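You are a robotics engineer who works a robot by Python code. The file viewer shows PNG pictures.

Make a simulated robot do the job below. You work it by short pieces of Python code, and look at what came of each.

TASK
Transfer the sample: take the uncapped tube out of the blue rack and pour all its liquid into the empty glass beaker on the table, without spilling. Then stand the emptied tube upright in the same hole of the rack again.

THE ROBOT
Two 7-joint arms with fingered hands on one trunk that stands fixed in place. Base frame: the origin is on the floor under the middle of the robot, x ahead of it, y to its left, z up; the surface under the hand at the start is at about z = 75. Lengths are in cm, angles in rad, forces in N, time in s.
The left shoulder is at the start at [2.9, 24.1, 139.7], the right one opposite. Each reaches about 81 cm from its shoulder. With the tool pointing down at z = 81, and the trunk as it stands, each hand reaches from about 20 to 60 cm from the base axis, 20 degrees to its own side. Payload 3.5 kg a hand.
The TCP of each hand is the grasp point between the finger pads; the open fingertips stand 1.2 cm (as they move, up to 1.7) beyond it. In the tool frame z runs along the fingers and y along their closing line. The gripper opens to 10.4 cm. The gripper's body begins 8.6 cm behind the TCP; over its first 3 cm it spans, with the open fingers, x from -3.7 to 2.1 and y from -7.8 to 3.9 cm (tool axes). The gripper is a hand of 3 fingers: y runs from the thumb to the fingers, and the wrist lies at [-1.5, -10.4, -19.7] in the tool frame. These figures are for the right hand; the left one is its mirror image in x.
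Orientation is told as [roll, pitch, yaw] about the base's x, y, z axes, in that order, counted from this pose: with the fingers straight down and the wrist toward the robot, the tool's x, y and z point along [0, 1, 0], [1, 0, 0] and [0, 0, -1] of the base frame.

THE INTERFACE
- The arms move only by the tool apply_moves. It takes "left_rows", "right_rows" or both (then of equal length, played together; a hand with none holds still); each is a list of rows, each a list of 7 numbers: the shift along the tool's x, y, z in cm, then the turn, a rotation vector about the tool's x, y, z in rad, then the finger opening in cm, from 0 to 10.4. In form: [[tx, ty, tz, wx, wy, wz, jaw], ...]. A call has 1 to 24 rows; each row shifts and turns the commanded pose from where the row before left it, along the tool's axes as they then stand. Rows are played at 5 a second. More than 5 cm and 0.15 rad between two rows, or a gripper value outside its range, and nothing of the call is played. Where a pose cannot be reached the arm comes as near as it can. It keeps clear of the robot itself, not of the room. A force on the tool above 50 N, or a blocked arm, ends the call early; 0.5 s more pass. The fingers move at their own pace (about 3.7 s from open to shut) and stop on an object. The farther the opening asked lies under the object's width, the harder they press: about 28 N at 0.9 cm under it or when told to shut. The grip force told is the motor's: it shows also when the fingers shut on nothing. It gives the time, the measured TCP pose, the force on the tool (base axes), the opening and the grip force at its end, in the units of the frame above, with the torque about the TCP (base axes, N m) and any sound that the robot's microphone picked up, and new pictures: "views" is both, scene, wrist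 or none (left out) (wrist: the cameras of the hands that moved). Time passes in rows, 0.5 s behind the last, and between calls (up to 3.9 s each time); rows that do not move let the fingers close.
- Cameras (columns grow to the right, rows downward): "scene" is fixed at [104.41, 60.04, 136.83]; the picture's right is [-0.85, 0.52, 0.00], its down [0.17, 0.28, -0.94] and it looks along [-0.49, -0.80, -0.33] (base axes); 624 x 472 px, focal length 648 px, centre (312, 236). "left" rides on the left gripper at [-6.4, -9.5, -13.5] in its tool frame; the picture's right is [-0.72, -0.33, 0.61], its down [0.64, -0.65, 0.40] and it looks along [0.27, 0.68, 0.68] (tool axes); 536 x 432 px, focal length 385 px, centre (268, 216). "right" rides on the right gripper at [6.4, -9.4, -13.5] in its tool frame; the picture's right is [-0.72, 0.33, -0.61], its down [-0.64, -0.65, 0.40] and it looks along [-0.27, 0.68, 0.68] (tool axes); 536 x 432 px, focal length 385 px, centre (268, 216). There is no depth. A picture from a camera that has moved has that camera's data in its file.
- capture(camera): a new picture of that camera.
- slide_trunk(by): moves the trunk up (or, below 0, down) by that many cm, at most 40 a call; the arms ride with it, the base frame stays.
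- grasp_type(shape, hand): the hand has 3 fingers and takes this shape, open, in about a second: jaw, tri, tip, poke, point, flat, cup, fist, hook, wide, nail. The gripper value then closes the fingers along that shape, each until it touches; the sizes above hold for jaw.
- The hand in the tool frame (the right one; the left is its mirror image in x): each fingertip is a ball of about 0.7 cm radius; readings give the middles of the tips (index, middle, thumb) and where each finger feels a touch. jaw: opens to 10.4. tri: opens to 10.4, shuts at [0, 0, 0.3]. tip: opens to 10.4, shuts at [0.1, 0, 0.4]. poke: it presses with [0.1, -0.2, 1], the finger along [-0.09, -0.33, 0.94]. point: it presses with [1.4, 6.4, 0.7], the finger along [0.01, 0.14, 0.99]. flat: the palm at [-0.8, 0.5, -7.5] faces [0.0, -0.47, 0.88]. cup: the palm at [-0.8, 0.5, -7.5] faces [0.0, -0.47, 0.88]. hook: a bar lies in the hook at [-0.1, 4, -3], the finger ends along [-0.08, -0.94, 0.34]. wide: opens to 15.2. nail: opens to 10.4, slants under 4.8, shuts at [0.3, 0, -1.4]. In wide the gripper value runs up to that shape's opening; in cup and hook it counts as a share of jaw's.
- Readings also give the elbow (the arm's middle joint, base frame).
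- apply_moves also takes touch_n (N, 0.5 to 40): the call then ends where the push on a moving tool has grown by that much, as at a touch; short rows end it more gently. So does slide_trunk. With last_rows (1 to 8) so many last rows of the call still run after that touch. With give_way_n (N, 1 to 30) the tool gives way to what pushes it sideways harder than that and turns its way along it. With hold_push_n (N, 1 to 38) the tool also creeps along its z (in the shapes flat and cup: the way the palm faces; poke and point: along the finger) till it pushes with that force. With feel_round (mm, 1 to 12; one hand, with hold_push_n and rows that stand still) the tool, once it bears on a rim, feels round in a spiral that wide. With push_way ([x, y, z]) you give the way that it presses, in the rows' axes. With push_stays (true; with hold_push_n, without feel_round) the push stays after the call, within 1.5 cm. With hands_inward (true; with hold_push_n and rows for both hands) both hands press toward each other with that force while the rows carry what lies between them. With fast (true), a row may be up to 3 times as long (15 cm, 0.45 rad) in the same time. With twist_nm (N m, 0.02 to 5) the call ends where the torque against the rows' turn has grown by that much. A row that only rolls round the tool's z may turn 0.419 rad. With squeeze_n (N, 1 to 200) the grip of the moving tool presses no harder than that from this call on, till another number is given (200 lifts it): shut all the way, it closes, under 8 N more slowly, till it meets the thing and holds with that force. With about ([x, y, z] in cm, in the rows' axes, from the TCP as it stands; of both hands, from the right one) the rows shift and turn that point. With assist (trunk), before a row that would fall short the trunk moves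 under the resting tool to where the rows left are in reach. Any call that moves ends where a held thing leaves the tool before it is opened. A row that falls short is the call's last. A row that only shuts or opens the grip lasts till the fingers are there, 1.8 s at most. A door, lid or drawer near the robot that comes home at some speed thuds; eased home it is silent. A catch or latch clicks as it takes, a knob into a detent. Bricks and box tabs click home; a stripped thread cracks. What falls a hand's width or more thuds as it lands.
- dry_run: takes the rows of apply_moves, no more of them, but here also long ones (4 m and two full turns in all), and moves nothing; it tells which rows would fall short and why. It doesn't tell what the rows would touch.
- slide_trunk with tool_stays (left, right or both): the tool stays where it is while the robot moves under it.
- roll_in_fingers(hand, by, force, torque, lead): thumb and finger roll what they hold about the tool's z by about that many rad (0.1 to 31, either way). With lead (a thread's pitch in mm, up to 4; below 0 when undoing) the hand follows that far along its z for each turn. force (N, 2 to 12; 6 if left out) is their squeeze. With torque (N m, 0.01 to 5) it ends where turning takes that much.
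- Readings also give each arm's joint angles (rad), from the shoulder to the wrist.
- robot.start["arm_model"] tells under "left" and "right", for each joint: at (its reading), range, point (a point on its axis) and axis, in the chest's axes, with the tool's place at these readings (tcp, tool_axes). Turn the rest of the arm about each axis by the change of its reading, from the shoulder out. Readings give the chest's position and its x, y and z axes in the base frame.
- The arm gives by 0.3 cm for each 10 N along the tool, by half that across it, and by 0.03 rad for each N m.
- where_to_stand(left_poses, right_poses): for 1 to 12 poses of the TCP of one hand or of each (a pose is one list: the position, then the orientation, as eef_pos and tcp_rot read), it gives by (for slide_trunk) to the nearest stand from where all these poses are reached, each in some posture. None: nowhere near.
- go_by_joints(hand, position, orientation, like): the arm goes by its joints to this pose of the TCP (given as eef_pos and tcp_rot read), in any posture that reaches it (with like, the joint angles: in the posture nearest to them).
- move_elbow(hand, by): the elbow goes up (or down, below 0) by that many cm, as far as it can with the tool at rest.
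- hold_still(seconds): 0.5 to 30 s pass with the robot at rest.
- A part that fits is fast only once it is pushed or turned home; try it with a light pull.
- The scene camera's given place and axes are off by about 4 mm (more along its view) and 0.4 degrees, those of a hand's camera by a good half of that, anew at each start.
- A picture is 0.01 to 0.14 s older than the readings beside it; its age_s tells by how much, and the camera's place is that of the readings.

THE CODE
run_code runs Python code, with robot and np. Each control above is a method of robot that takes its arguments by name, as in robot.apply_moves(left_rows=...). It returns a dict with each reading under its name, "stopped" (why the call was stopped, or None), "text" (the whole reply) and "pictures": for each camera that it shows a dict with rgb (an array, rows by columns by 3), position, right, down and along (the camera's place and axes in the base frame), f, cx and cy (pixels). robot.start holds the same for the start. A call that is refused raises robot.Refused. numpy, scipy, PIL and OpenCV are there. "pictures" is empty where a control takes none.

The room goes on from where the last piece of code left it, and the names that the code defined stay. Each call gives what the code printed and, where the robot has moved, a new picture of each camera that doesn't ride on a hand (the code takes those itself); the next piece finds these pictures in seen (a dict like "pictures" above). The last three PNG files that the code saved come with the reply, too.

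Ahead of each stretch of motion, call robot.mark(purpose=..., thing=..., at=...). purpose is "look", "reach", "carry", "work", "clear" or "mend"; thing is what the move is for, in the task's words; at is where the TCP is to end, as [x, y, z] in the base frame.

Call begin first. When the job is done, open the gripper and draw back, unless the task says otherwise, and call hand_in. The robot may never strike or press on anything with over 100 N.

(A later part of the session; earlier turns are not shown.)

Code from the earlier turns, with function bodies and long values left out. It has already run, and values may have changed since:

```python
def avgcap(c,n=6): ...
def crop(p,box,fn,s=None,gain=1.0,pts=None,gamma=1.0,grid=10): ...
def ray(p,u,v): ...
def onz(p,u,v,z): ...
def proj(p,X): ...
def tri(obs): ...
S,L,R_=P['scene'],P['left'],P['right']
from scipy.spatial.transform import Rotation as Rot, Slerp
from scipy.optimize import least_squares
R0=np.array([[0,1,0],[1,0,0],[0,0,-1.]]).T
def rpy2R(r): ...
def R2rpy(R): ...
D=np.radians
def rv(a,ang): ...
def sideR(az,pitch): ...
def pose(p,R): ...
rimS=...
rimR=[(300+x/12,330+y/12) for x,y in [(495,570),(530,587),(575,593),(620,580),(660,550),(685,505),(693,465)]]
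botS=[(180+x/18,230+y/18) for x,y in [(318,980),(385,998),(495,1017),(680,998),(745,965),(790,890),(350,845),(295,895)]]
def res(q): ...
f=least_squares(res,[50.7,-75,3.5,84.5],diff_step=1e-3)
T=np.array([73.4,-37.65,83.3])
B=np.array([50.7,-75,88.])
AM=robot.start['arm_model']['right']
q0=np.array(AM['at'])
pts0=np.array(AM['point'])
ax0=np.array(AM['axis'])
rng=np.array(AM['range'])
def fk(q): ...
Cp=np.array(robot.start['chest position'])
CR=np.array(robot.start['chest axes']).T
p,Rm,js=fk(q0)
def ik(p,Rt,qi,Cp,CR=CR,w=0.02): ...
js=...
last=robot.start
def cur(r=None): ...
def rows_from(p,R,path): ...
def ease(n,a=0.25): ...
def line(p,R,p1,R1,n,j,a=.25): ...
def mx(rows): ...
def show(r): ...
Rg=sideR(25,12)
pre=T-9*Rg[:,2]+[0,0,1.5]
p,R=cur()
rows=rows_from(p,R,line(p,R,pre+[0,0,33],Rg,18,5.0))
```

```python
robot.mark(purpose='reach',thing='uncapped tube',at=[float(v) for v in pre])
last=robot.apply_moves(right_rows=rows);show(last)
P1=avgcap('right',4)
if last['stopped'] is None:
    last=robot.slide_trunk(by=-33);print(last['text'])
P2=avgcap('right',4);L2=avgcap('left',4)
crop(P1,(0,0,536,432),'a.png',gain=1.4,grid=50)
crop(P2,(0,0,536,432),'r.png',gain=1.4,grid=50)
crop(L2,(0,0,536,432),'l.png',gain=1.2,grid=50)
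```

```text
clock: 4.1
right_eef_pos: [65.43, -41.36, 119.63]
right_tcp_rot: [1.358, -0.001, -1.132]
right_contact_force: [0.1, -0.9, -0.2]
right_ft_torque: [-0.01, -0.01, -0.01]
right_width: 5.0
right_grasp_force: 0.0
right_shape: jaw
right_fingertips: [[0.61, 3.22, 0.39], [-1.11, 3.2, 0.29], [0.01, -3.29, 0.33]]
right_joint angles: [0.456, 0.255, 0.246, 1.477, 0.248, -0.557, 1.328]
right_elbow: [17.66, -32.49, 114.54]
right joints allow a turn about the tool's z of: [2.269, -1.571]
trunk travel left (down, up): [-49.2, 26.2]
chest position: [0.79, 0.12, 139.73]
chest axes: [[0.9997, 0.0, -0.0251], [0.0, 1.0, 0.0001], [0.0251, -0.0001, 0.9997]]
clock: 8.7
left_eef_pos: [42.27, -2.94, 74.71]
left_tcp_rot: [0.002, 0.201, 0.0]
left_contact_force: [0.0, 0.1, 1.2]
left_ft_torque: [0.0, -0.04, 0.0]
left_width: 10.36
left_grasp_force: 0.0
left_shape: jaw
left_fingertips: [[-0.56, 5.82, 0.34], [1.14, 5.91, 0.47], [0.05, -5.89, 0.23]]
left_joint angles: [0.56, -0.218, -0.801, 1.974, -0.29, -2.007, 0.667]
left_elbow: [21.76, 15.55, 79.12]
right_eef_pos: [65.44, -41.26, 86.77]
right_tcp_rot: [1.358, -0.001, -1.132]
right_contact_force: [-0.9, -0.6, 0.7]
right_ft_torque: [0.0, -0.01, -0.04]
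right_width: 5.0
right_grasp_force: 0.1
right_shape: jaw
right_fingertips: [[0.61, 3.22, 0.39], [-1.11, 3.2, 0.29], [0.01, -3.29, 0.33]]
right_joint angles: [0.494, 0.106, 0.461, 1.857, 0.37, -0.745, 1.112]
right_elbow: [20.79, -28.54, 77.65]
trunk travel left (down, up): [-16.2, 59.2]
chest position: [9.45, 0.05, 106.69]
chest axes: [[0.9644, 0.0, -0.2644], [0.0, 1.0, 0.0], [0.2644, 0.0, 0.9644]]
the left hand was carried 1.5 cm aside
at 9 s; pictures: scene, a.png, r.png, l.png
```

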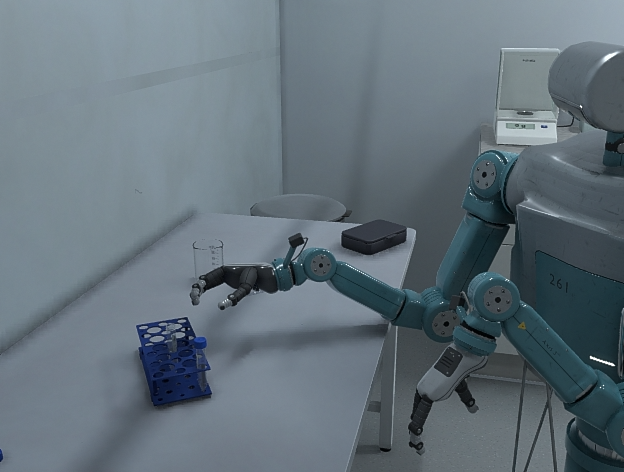

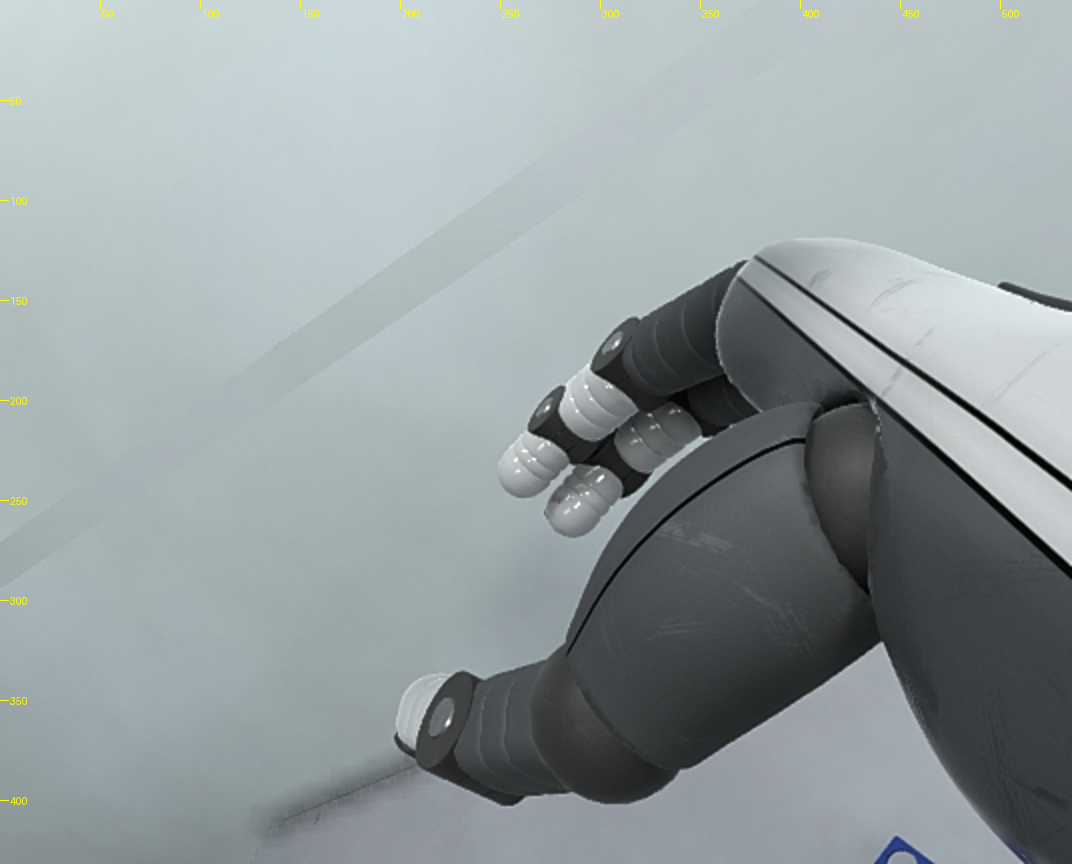

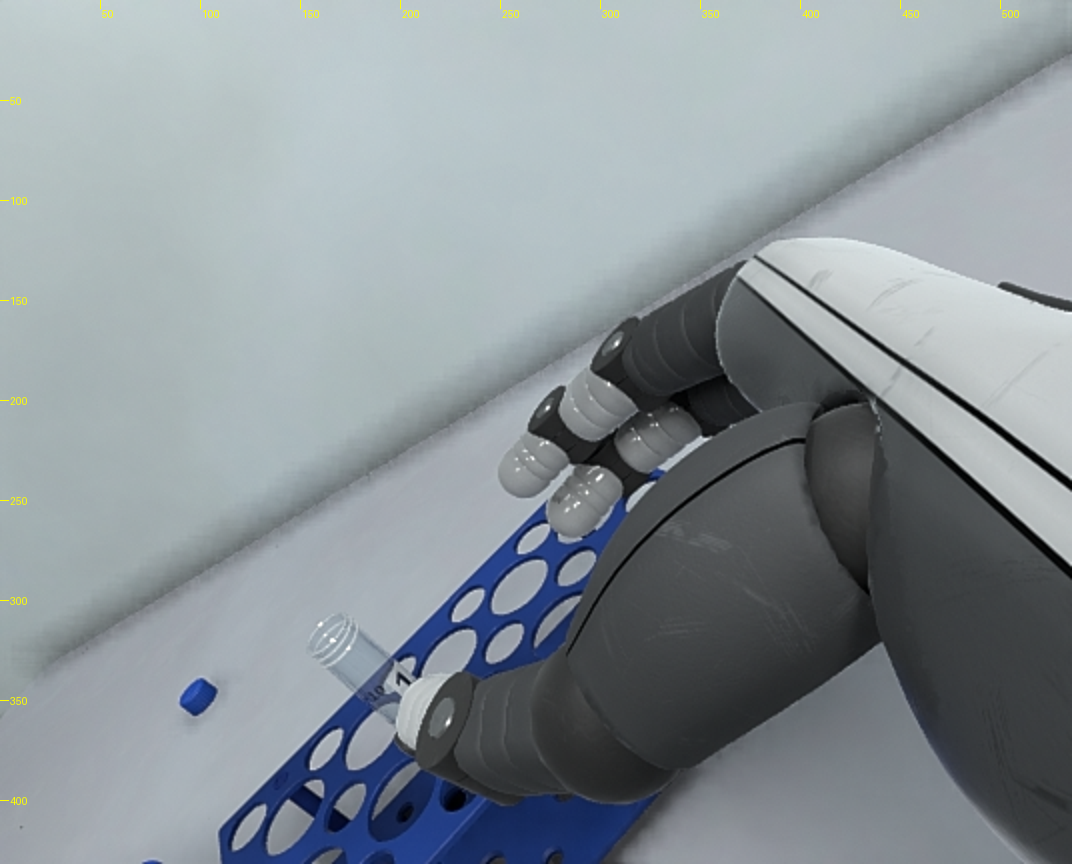

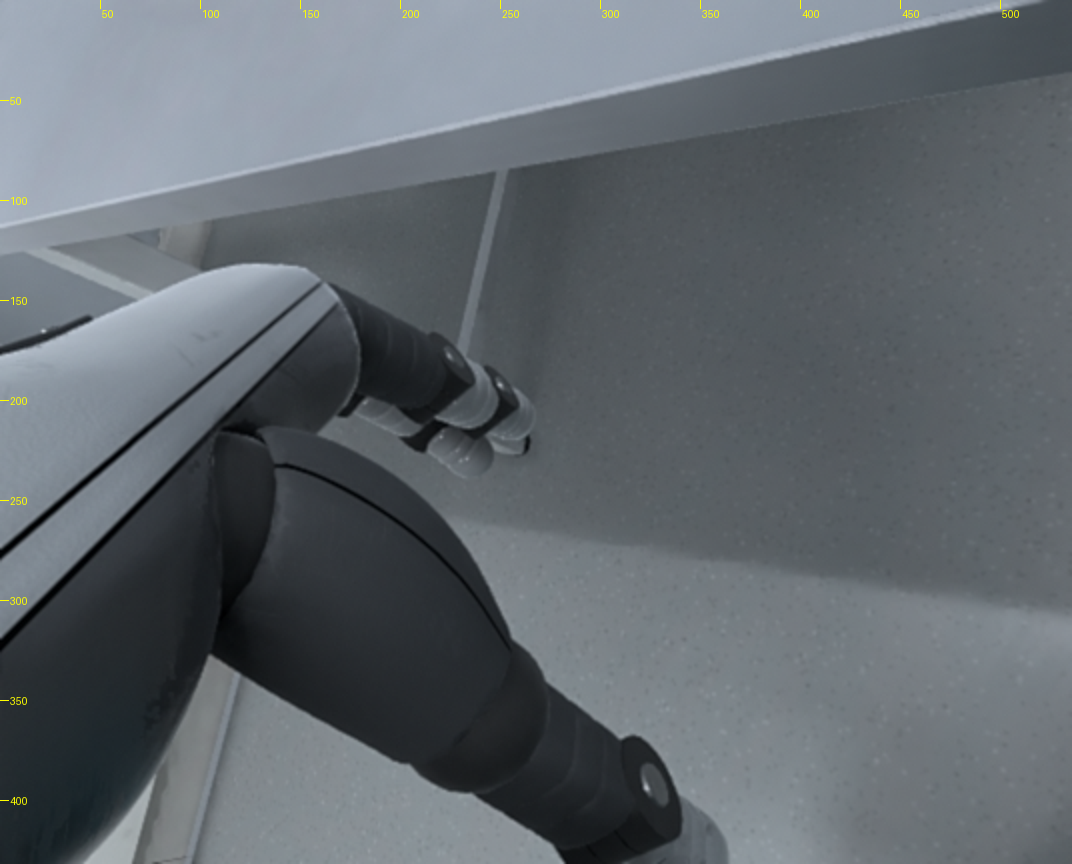

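```python
def chest(r=None):
    r=r or last
    return np.array(r['chest position']),np.array(r['chest axes']).T
Cp1,CR1=chest()
qn=np.array(last['right_joint angles'])
a,b,js=fk(qn);print(Cp1+CR1@a,(Cp1+js@CR1.T)[[1,3,5]])
edge=lambda X:(X[0]-60.7)*.705-(X[1]+1.8)*.709
A7=np.array([0,.602,.799])
def chest_at(f):
    return Cp+(Cp1-Cp)*f, rv([0,1,0],.025+f*(.2676-.025))
def pourR(azf,ang,Rg=Rg):
    h=Rg@A7; az0=np.arctan2(h[1],h[0])
    Ru=rv([0,0,1],D(azf)-az0)@Rg
    return rv([np.cos(D(azf)),np.sin(D(azf)),0],-D(ang))@Ru
for dz in (33,28,25,22):
    c,cr=chest_at(dz/33);q=qn
    for nm,pp,RR in [('grasp',T,Rg),('lift',T+[0,0,12],Rg),('over',B+[0,0,7],pourR(-50,0)),('p60',B+[0,0,2],pourR(-50,60)),('p120',B+[0,0,0],pourR(-50,120))]:
        q,e,js=ik(pp,RR,q,c,cr);print(dz,nm,q,round(e,2),'el',js[3],round(edge(js[3]),1),'wr',js[5])
crop(P2,(140,290,240,390),'r.png',gain=1.4,pts=proj(P2,[[73.4,-37.65,z] for z in (85.7,84.7,83.7,82.7,81.7,80.7)]))
```

```text
[ 65.36 -41.27  86.74] [[ 11.38 -24.   106.16]
 [ 20.59 -28.46  77.64]
 [ 43.17 -40.1   89.39]]
33 grasp [ 0.69  0.03  0.39  1.5   0.25 -0.53  1.07] 0.0 el [ 26.06 -25.87  79.72] -7.4 wr [ 51.21 -36.47  85.92]
33 lift [ 0.86  0.02  0.39  1.7   0.11 -0.89  1.16] 0.0 el [ 30.37 -25.76  82.62] -4.4 wr [ 51.21 -36.47  97.92]
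33 over [ 0.7   0.44  0.99  1.64  0.2  -0.86  1.15] 0.0 el [ 23.77 -38.99  82.92] 0.3 wr [ 33.79 -60.58  97.62]
33 p60 [ 0.45  0.55  0.73  1.63 -0.21 -0.71  0.83] 0.0 el [ 18.07 -41.32  82.22] -2.0 wr [ 36.94 -57.94  94.51]
33 p120 [ 0.31  0.68  0.45  1.55 -0.69 -0.67  0.53] 0.0 el [ 15.02 -44.04  83.73] -2.3 wr [ 39.77 -55.57  89.88]
28 grasp [ 0.65  0.07  0.35  1.29  0.33 -0.33  1.02] 0.0 el [ 24.89 -26.99  84.98] -7.4 wr [ 51.21 -36.47  85.92]
28 lift [ 0.77  0.02  0.4   1.58  0.15 -0.71  1.12] 0.0 el [ 27.91 -25.67  86.8 ] -6.2 wr [ 51.21 -36.47  97.92]
28 over [ 0.6   0.4   0.97  1.54  0.21 -0.69  1.17] 0.0 el [ 21.21 -38.04  86.81] -2.1 wr [ 33.79 -60.58  97.62]
28 p60 [ 0.45  0.46  0.74  1.5  -0.32 -0.55  0.86] 0.0 el [ 17.96 -39.13  86.21] -3.7 wr [ 36.94 -57.94  94.51]
28 p120 [ 0.38  0.54  0.49  1.39 -0.96 -0.5   0.65] 0.0 el [ 16.24 -40.73  86.75] -3.7 wr [ 39.77 -55.57  89.88]
25 grasp [ 0.65  0.12  0.27  1.13  0.39 -0.19  1.03] 0.0 el [ 24.56 -28.32  88.47] -6.7 wr [ 51.21 -36.47  85.92]
25 lift [ 0.73  0.04  0.37  1.48  0.17 -0.6   1.13] 0.0 el [ 26.56 -26.26  89.49] -6.7 wr [ 51.21 -36.47  97.92]
25 over [ 0.54  0.4   0.94  1.46  0.21 -0.58  1.2 ] 0.0 el [ 19.63 -37.88  89.43] -3.4 wr [ 33.79 -60.58  97.62]
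25 p60 [ 0.47  0.41  0.76  1.4  -0.4  -0.44  0.88] 0.0 el [ 18.19 -37.94  88.91] -4.4 wr [ 36.94 -57.94  94.51]
25 p120 [ 0.4   0.51  0.48  1.26 -1.19 -0.46  0.85] 0.0 el [ 16.6  -39.87  89.54] -4.1 wr [ 39.77 -55.57  89.88]
22 grasp [ 0.67  0.19  0.15  0.93  0.42 -0.03  1.12] 0.0 el [ 24.79 -29.97  92.49] -5.3 wr [ 51.21 -36.47  85.92]
22 lift [ 0.69  0.09  0.31  1.37  0.18 -0.48  1.21] 0.0 el [ 25.25 -27.63  92.34] -6.7 wr [ 51.21 -36.47  97.92]
22 over [ 0.47  0.42  0.89  1.36  0.19 -0.47  1.28] 0.0 el [ 17.82 -38.23  92.28] -4.4 wr [ 33.79 -60.58  97.62]
22 p60 [ 0.49  0.38  0.79  1.29 -0.52 -0.33  0.94] 0.0 el [ 18.54 -37.02  91.89] -4.8 wr [ 36.94 -57.94  94.51]
22 p120 [ 0.39  0.55  0.36  1.12 -1.38 -0.5   1.14] 0.0 el [ 16.35 -40.63  93.27] -3.7 wr [ 39.77 -55.57  89.88]
at 9 s; pictures: r.png
```

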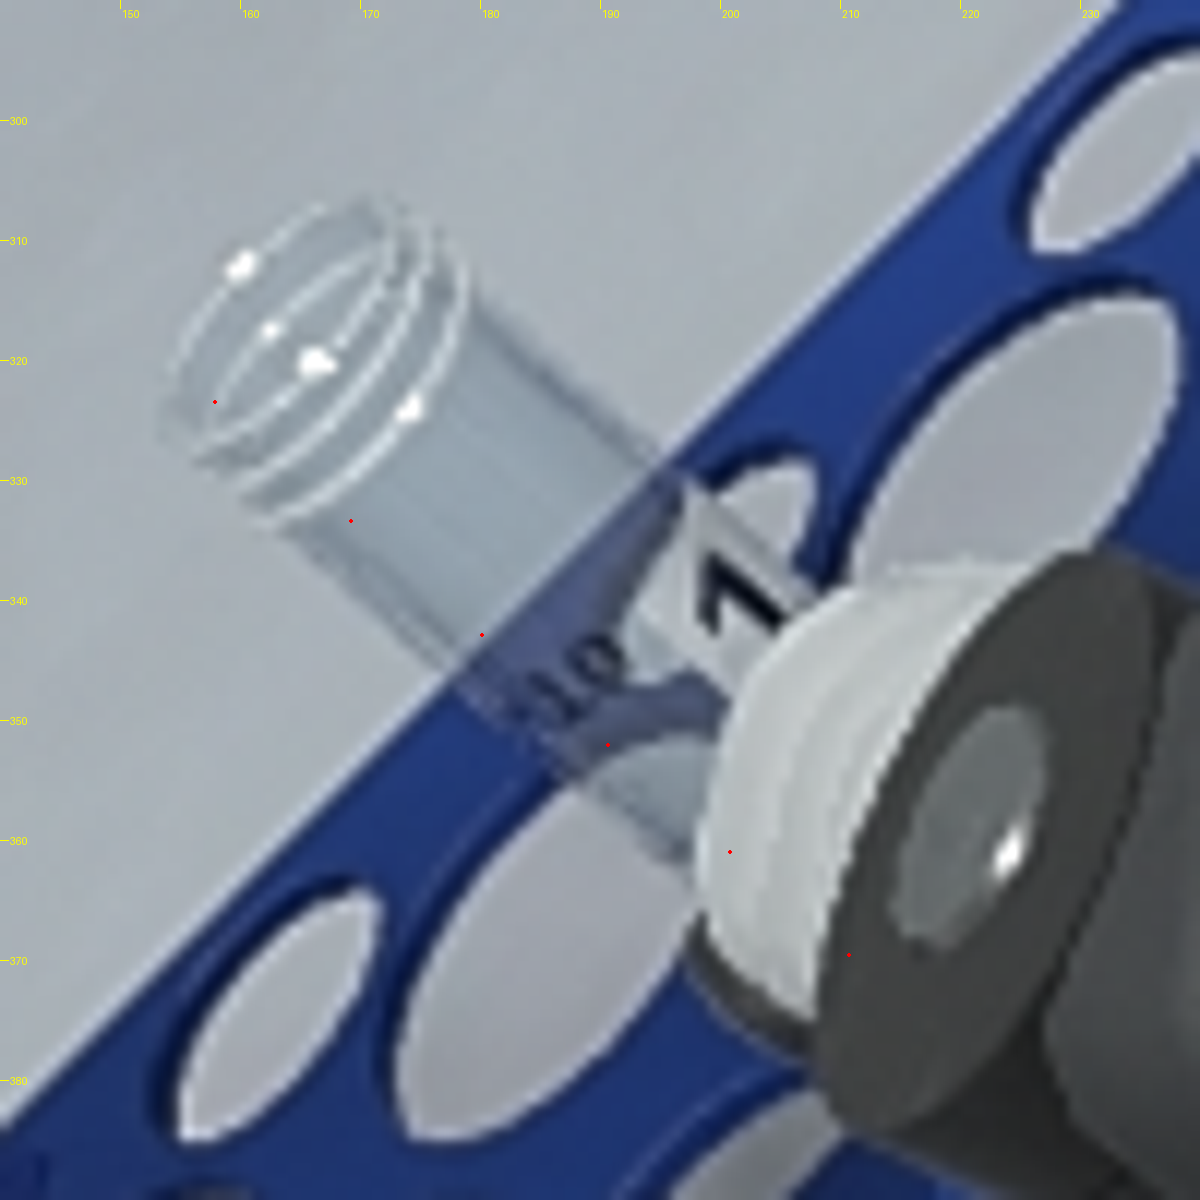

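```python
S2=avgcap('scene',6)
def tips(r=None):
    r=r or last;p,R=cur(r);return p+np.array(r['right_fingertips'])@R.T
def circ(p,X,r,n=40):
    d=X-p['position'];d/=np.linalg.norm(d);a=np.cross(d,[0,0,1.]);a/=np.linalg.norm(a);b=np.cross(d,a)
    th=np.linspace(0,2*np.pi,n,endpoint=False)
    return proj(p,X+r*(np.outer(np.cos(th),a)+np.outer(np.sin(th),b)))
last2=last
crop(P2,(235,205,325,285),'r.png',gain=1.4,pts=np.vstack([circ(P2,X,.7) for X in tips()]))
crop(S2,(180,260,260,320),'s.png',gain=1.6,pts=np.vstack([circ(S2,X,.7) for X in tips()]))
crop(P2,(80,225,345,432),'a.png',gain=1.4,s=5,pts=proj(P2,[[75.93,-50.23,80.74],[79.41,-30.26,80.8]]))
```

```text
at 9 s; pictures: r.png, s.png, a.png
```

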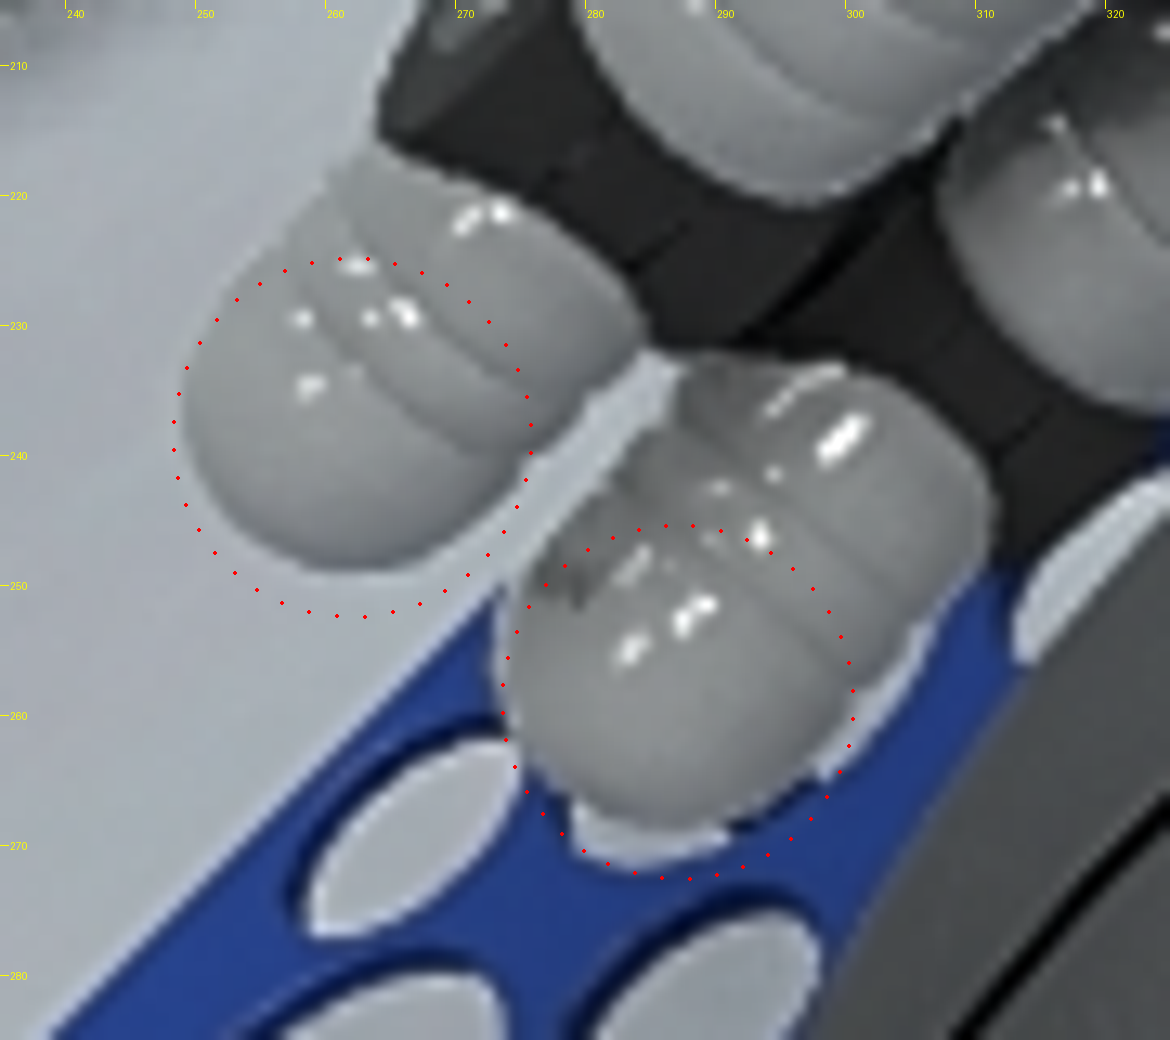

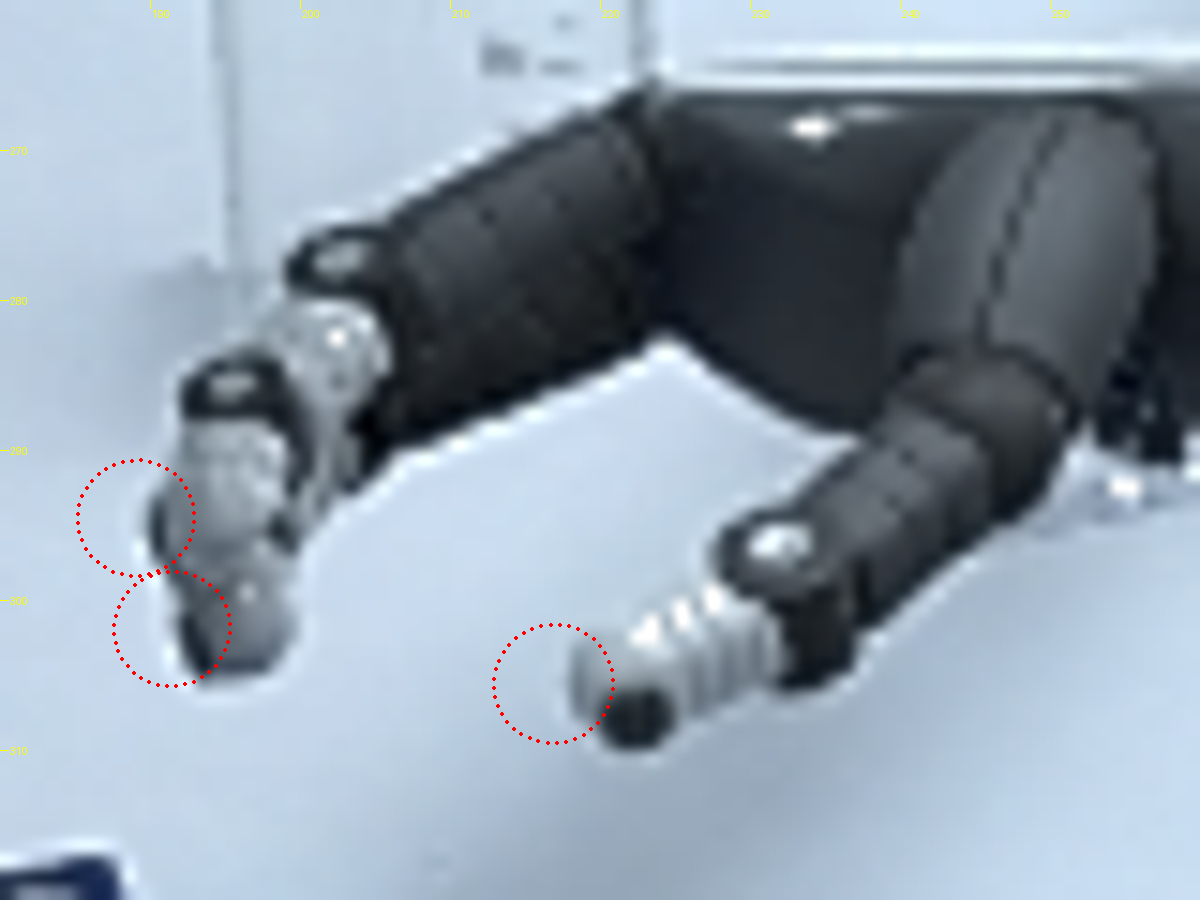

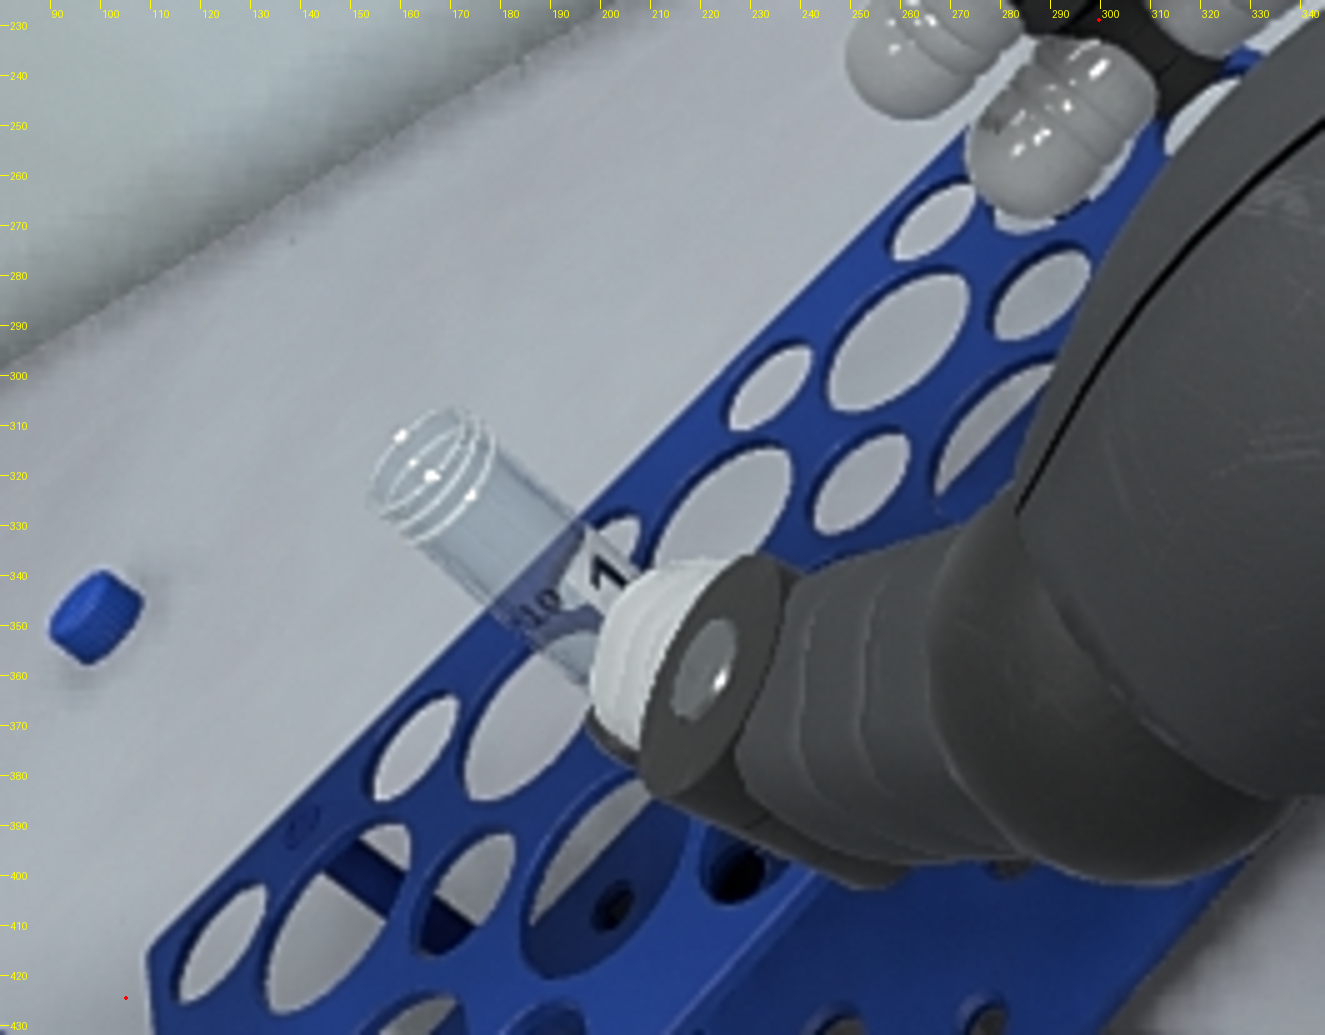

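```python
def corr(p,c):
    M=np.stack([p['right'],p['down'],p['along']],1);M2=M@Rot.from_rotvec(c[3:]).as_matrix()
    q=dict(p);q['position']=p['position']+M@c[:3];q['right'],q['down'],q['along']=M2.T;return q
OB=dict(
 FL=[('s',S,136.1,325.6),('r',R_,272.4,181.6)],
 FR=[('s',S,187.5,316.9),('r',R_,248.6,207)],
 NR=[('s',S,211,369.3),('r',R_,170.9,118.6),('l',L,485,84.5)],
 NL=[('s',S,152.3,379.3),('r',R_,203,100.6),('l',L,451.8,51.2),('r',P2,109,415.8)],
 bNR=[('s',S,125+1045/12,310+997/12),('r',R_,155+45/9,95+347/9),('l',L,436+56.7,103.3)],
 top=[('s',S,170.7,325),('r',R_,233.4,129.4),('r',P2,163.4,316.9)],
 hole=[('s',S,172.3,351.0),('r',R_,218.9,144.8),('l',L,524.5,27.2)],
 h00=[('s',S,125+398/12,310+778/12),('r',R_,155+437/9,95+112/9),('l',L,436+26.8,49.6),('r',P2,80+219/5,225+940/5)],
 h01=[('r',R_,155+552/9,95+246/9),('l',L,436+49.7,33.2),('r',P2,80+412/5,225+745/5)],
 h03=[('r',R_,155+779/9,95+511/9),('r',P2,80+767/5,225+385/5),('s',S,125+290/12,310+418/12)],
 h04=[('r',R_,155+888/9,95+640/9),('r',P2,80+931/5,225+219/5),('s',S,125+256/12,310+309/12)],
 cap=[('s',S,125+900/12,310+352/12),('r',R_,155+350/9,95+80/9),('l',L,436+44.3,49.2)],
 captip=[('s',S,125+940/12,310+975/12),('r',R_,155+122/9,95+368/9),('l',L,436+59.5,94.8)],
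 loose=[('l',L,382.3,26.3),('r',R_,236,67.3),('r',P2,80+96/5,225+617/5)])
tp=tips(last2)
KN=[('r',P2,tp[0],262.2,235.3),('r',P2,tp[1],286.2,255.3),('s',S2,tp[0],193.9,294.2),('s',S2,tp[1],195.8,301.3),('s',S2,tp[2],222,305.3)]
names=list(OB)
def bundle():
    names=list(OB)
    def res(x):
        C=dict(s=x[:6],l=x[6:12],r=x[12:18]);o=[]
        o+=list(x[:3]/[.3,.3,.6])+list(x[3:6]/.006)+list(x[6:9]/.2)+list(x[9:12]/.004)+list(x[12:15]/.2)+list(x[15:18]/.004)
        for i,n in enumerate(names):
            X=x[18+3*i:21+3*i]
            for c,p,u,v in OB[n]: o+=list((proj(corr(p,C[c]),X)-[u,v])/(.8 if (c=='r' and p is not R_) else .4))
        for c,p,X,u,v in KN: o+=list((proj(corr(p,C[c]),X)-[u,v])/(1. if c=='r' else .6))
        return o
    x0=np.r_[np.zeros(18),np.concatenate([tri([o[1:] for o in OB[n]])[0] for n in names])]
    f=least_squares(res,x0);x=f.x
    print('rms',np.sqrt(np.mean(f.fun**2)),f.fun[:18])
    return dict(s=x[:6],l=x[6:12],r=x[12:18]),{n:x[18+3*i:21+3*i] for i,n in enumerate(names)}
C,X=bundle()
for n in X: print(n,X[n])
def fitbeaker(sets,x0=[50.7,-75,3.5,84.5],zt=75.1):
    def res(q):
        cx,cy,r,h=q;o=[]
        for p,pts,kind in sets:
            z,rr=(h,r) if kind=='rim' else (zt,r-.1)
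            for u,v in pts:
                g=lambda u,v:np.linalg.norm(onz(p,u,v,z)[:2]-[cx,cy])-rr
                e=g(u,v);o.append(e/np.hypot((g(u+.1,v)-e)/.1,(g(u,v+.1)-e)/.1))
        return o
    f=least_squares(res,x0);print(f.x,np.round(f.fun,1));return f.x
bs=[(corr(S,C['s']),rimS,'rim'),(corr(R_,C['r']),rimR,'rim'),(corr(S,C['s']),botS,'bot')]
bk=fitbeaker(bs);fitbeaker(bs[:2]);fitbeaker([bs[0],bs[2]])
```

```text
rms 0.3623834141318901 [-0.3   0.17 -0.   -0.11 -1.    0.55 -0.06 -0.37 -0.91  0.67  0.2  -0.52  0.01  0.89 -0.08  0.1   0.43  0.57]
FL [ 76.58 -50.72  80.44]
FR [ 67.01 -49.05  80.41]
NR [ 70.65 -28.94  80.37]
NL [ 79.98 -30.62  80.6 ]
bNR [ 70.68 -29.05  75.77]
top [ 73.91 -38.03  85.39]
hole [ 74.02 -38.08  80.36]
h00 [ 78.69 -31.58  80.52]
h01 [ 78.07 -35.13  80.51]
h03 [ 76.81 -42.25  80.46]
h04 [ 76.19 -45.81  80.45]
cap [ 71.61 -30.34  85.51]
captip [ 71.69 -30.35  75.7 ]
loose [103.91 -30.42  75.82]
[ 51.9  -74.81   3.5   84.36] [-0.4  0.1  0.4  0.5  0.2  0.2  0.1 -0.3 -0.   0.6 -0.1 -0.2 -0.   0.1  0.2  0.2 -0.  -0.2  0.  -0.  -0.4  0.1 -0.3  0.   0.4  0.1 -0.5  0.7  0.1]
[ 51.88 -74.76   3.51  84.38] [-0.3  0.1  0.4  0.5  0.2  0.1 -0.  -0.5 -0.2  0.5 -0.1 -0.1  0.1  0.2  0.2  0.1 -0.  -0.1  0.1  0.1 -0.3]
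[ 51.9  -74.85   3.51  84.36] [-0.5 -0.1  0.3  0.4  0.1  0.2  0.  -0.3  0.   0.7 -0.  -0.1  0.   0.1  0.1 -0.3  0.1  0.5  0.1 -0.5  0.6  0. ]
at 9 s; pictures: none, as the robot has not moved
```

```python
Rg=sideR(25,10)
G=np.array([73.96,-38.05,83.0])-0.25*Rg[:,2]
p,R=cur()
mid=G-3.5*Rg[:,2]
w=Rot.from_matrix(R.T@Rg).as_rotvec()
path=[((1-s)**2*p+2*s*(1-s)*mid+s*s*G,R@Rot.from_rotvec(w*s).as_matrix(),5.0 if s<.6 else 3.6) for s in ease(10,.35)]
rows=rows_from(p,R,path);print(G,mx(rows))
robot.mark(purpose='reach',thing='uncapped tube',at=[float(v) for v in G])
last=robot.apply_moves(right_rows=rows);show(last)
P3=corr(avgcap('right',4),C['r']);S3=corr(avgcap('scene',6),C['s']);last3=last
axp=[X['top']+(X['hole']-X['top'])*t for t in np.linspace(0,1,6)]
crop(P3,(120,170,400,432),'r.png',gain=1.4,pts=np.vstack([proj(P3,axp)]+[circ(P3,x,.7) for x in tips()]),grid=20)
crop(S3,(130,270,290,410),'s.png',gain=1.6,pts=proj(S3,axp))
print(tips())
```

```text
[ 73.74 -38.15  83.04] (np.float64(1.6612904305068412), np.float64(0.005836547306506968))
clock: 11.2
right_eef_pos: [73.87, -38.19, 82.71]
right_tcp_rot: [1.393, 0.0, -1.137]
right_contact_force: [0.9, -0.3, 0.3]
right_ft_torque: [-0.02, 0.03, 0.01]
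right_width: 3.42
right_grasp_force: 0.0
right_shape: jaw
right_fingertips: [[0.66, 2.47, 0.35], [-1.1, 2.51, 0.4], [0.01, -2.61, 0.31]]
right_joint angles: [0.642, 0.173, 0.227, 1.45, 0.157, -0.428, 1.384]
right_elbow: [24.98, -29.93, 79.73]
right joints allow a turn about the tool's z of: [2.443, -1.396]
trunk travel left (down, up): [-16.2, 59.2]
chest position: [9.45, 0.05, 106.71]
chest axes: [[0.9645, 0.0, -0.2642], [0.0, 1.0, 0.0], [0.2642, 0.0, 0.9645]]
[[ 75.33 -40.24  83.3 ]
 [ 75.11 -40.38  81.56]
 [ 73.05 -35.69  82.67]]
at 11 s; pictures: scene, r.png, s.png
```

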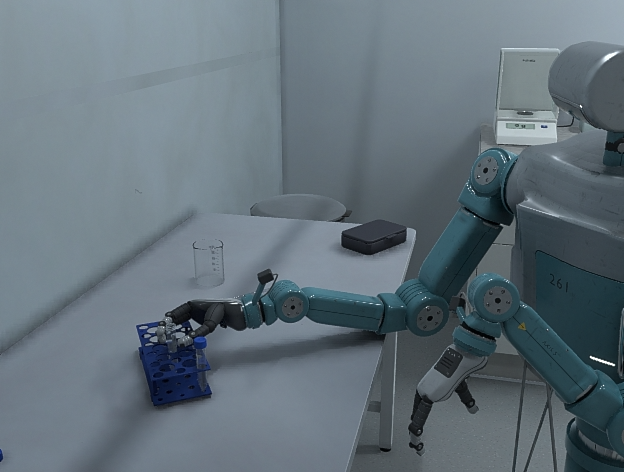

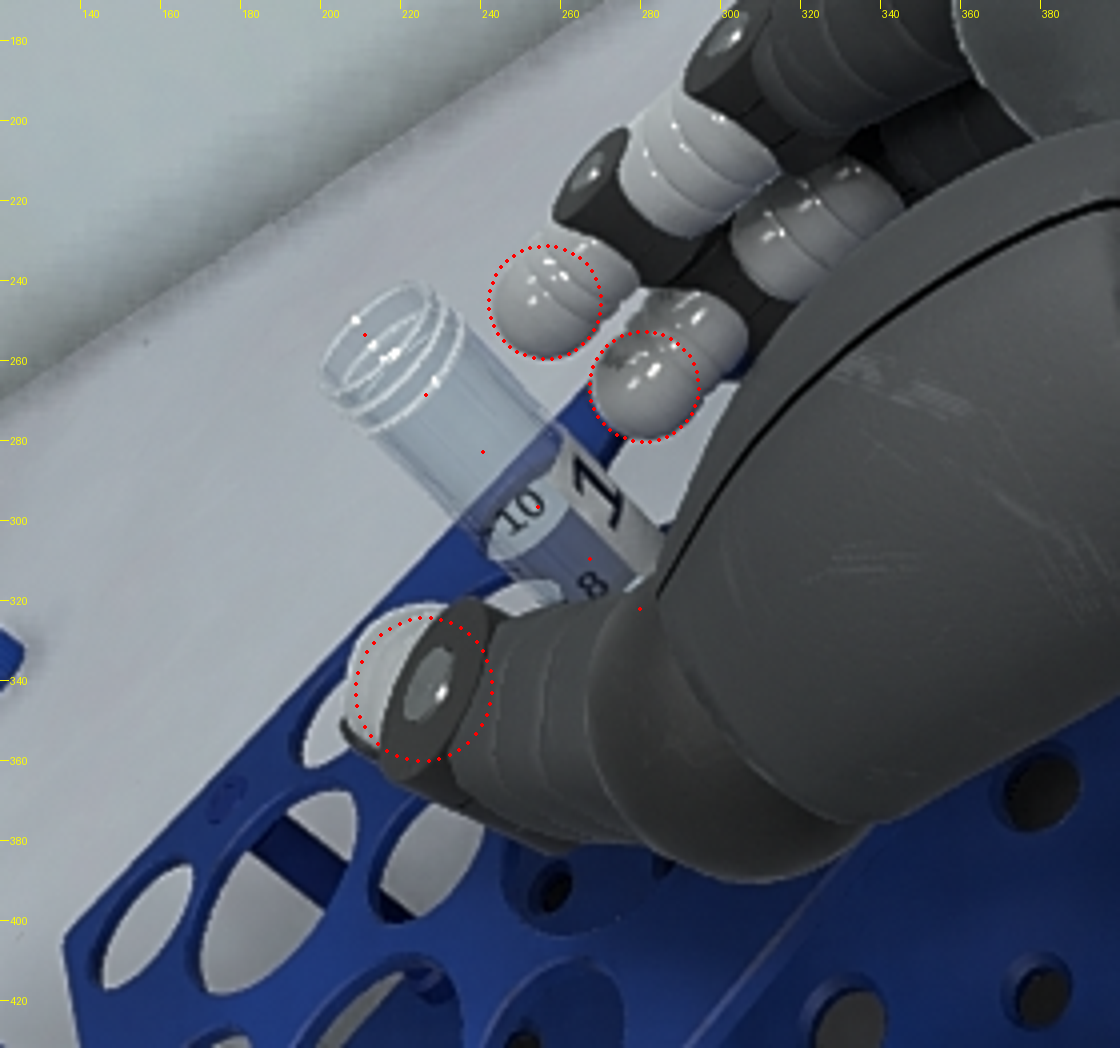

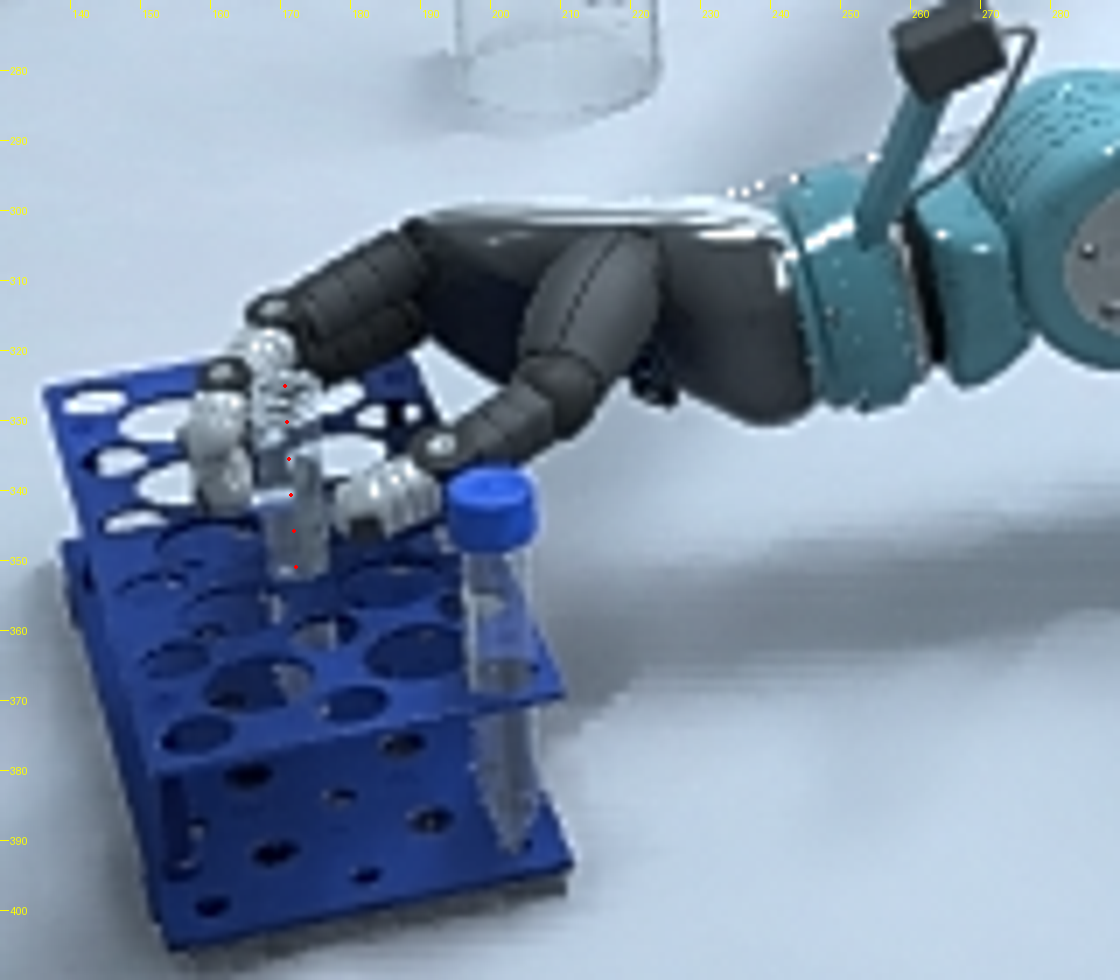

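```python
last=robot.apply_moves(right_rows=[[0.05,0,-0.1,0,0,0,0]]+[[0,0,0,0,0,0,0]]*4,squeeze_n=10);show(last)
P4=corr(avgcap('right',4),C['r']);S4=corr(avgcap('scene',6),C['s']);last4=last
crop(P4,(120,170,400,432),'r.png',gain=1.4,pts=np.vstack([proj(P4,axp)]+[circ(P4,x,.7) for x in tips()]),grid=20)
crop(S4,(130,270,290,410),'s.png',gain=1.6,pts=proj(S4,axp))
print(tips())
```

```text
clock: 12.7
right_eef_pos: [73.66, -38.26, 82.86]
right_tcp_rot: [1.393, 0.0, -1.137]
right_contact_force: [0.5, 0.6, -0.7]
right_mean force: [-0.06, -0.19, 0.13]
right_ft_torque: [0.01, 0.0, 0.02]
right_width: 0.88
right_grasp_force: 10.4
right_shape: jaw
right_fingertips: [[0.57, 0.93, 0.44], [-1.09, 1.15, 0.44], [-0.04, -1.42, 0.23]]
right_touch: [[0.62, 0.49, 0.37], [-1.07, 0.58, 0.46], [0.01, -0.94, 0.27]]
right_joint angles: [0.642, 0.176, 0.227, 1.456, 0.161, -0.433, 1.384]
right_elbow: [25.05, -30.17, 79.52]
right joints allow a turn about the tool's z of: [2.443, -1.571]
trunk travel left (down, up): [-16.2, 59.2]
chest position: [9.45, 0.05, 106.71]
chest axes: [[0.9645, 0.0, -0.2642], [0.0, 1.0, 0.0], [0.2642, 0.0, 0.9645]]
[[ 74.54 -38.88  83.34]
 [ 74.36 -39.2   81.71]
 [ 73.26 -36.88  82.78]]
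at 13 s; pictures: scene, r.png, s.png
```

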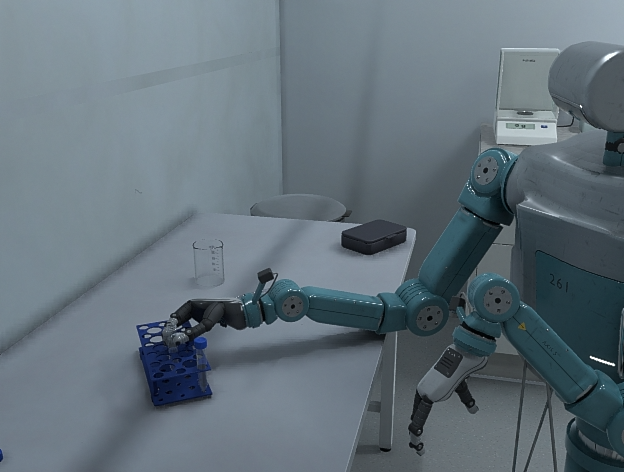

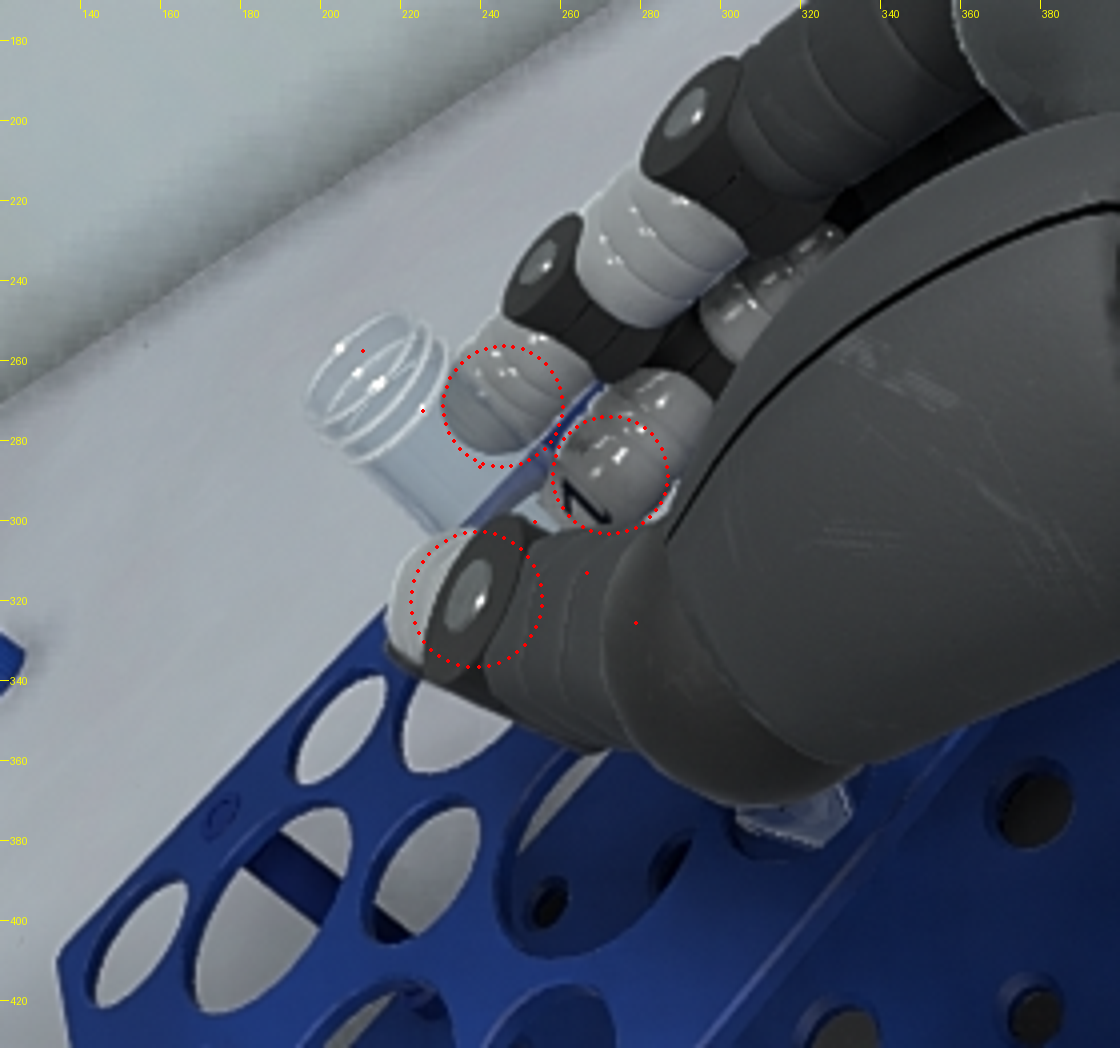

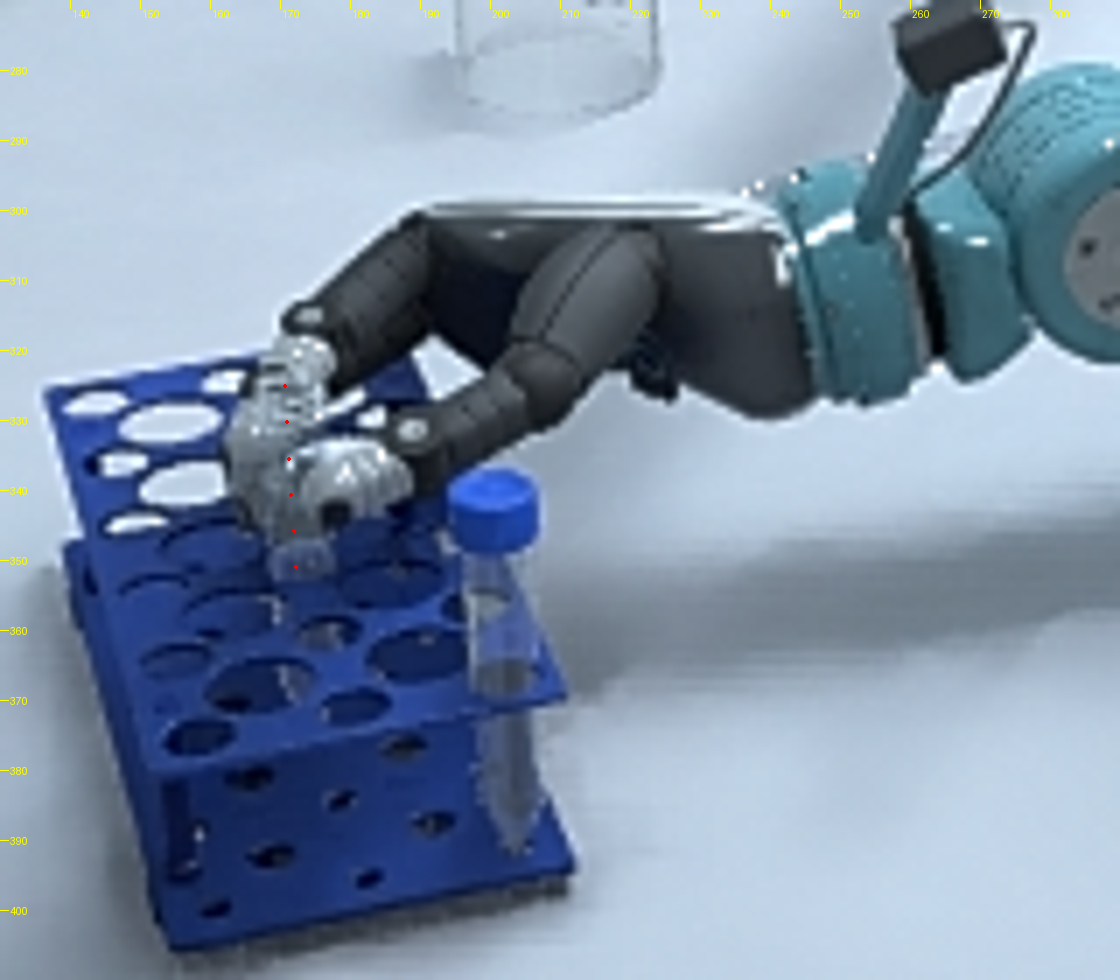

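```python
Gp,GR=cur()
robot.mark(purpose='carry',thing='uncapped tube',at=[float(v) for v in Gp+[0,0,7]])
rows=rows_from(Gp,GR,line(Gp,GR,Gp+[0,0,2],GR,5,0))
last=robot.apply_moves(right_rows=rows);show(last)
P5=corr(avgcap('right',4),C['r']);S5=corr(avgcap('scene',6),C['s']);last5=last
rk=[X[n] for n in ('FL','FR','NR','NL','bNR','hole','cap')]
crop(P5,(120,170,400,432),'r.png',gain=1.4,pts=proj(P5,rk),grid=20)
crop(S5,(130,270,290,410),'s.png',gain=1.6,pts=proj(S5,rk))
```

```text
clock: 14.3
right_eef_pos: [73.62, -38.23, 84.83]
right_tcp_rot: [1.393, 0.0, -1.137]
right_contact_force: [0.1, -0.3, -0.2]
right_ft_torque: [0.01, -0.01, 0.01]
right_width: 0.8
right_grasp_force: 9.7
right_shape: jaw
right_fingertips: [[0.59, 0.91, 0.55], [-1.09, 1.15, 0.44], [-0.05, -1.47, 0.32]]
right_touch: [[0.64, 0.52, 0.43], [-1.16, 0.59, 0.47], [-0.01, -1.01, 0.34]]
right_joint angles: [0.658, 0.175, 0.236, 1.506, 0.154, -0.497, 1.386]
right_elbow: [25.34, -29.9, 79.63]
right joints allow a turn about the tool's z of: [2.618, -1.571]
trunk travel left (down, up): [-16.2, 59.2]
chest position: [9.45, 0.05, 106.71]
chest axes: [[0.9645, 0.0, -0.2642], [0.0, 1.0, 0.0], [0.2642, 0.0, 0.9645]]
at 14 s; pictures: scene, r.png, s.png
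```

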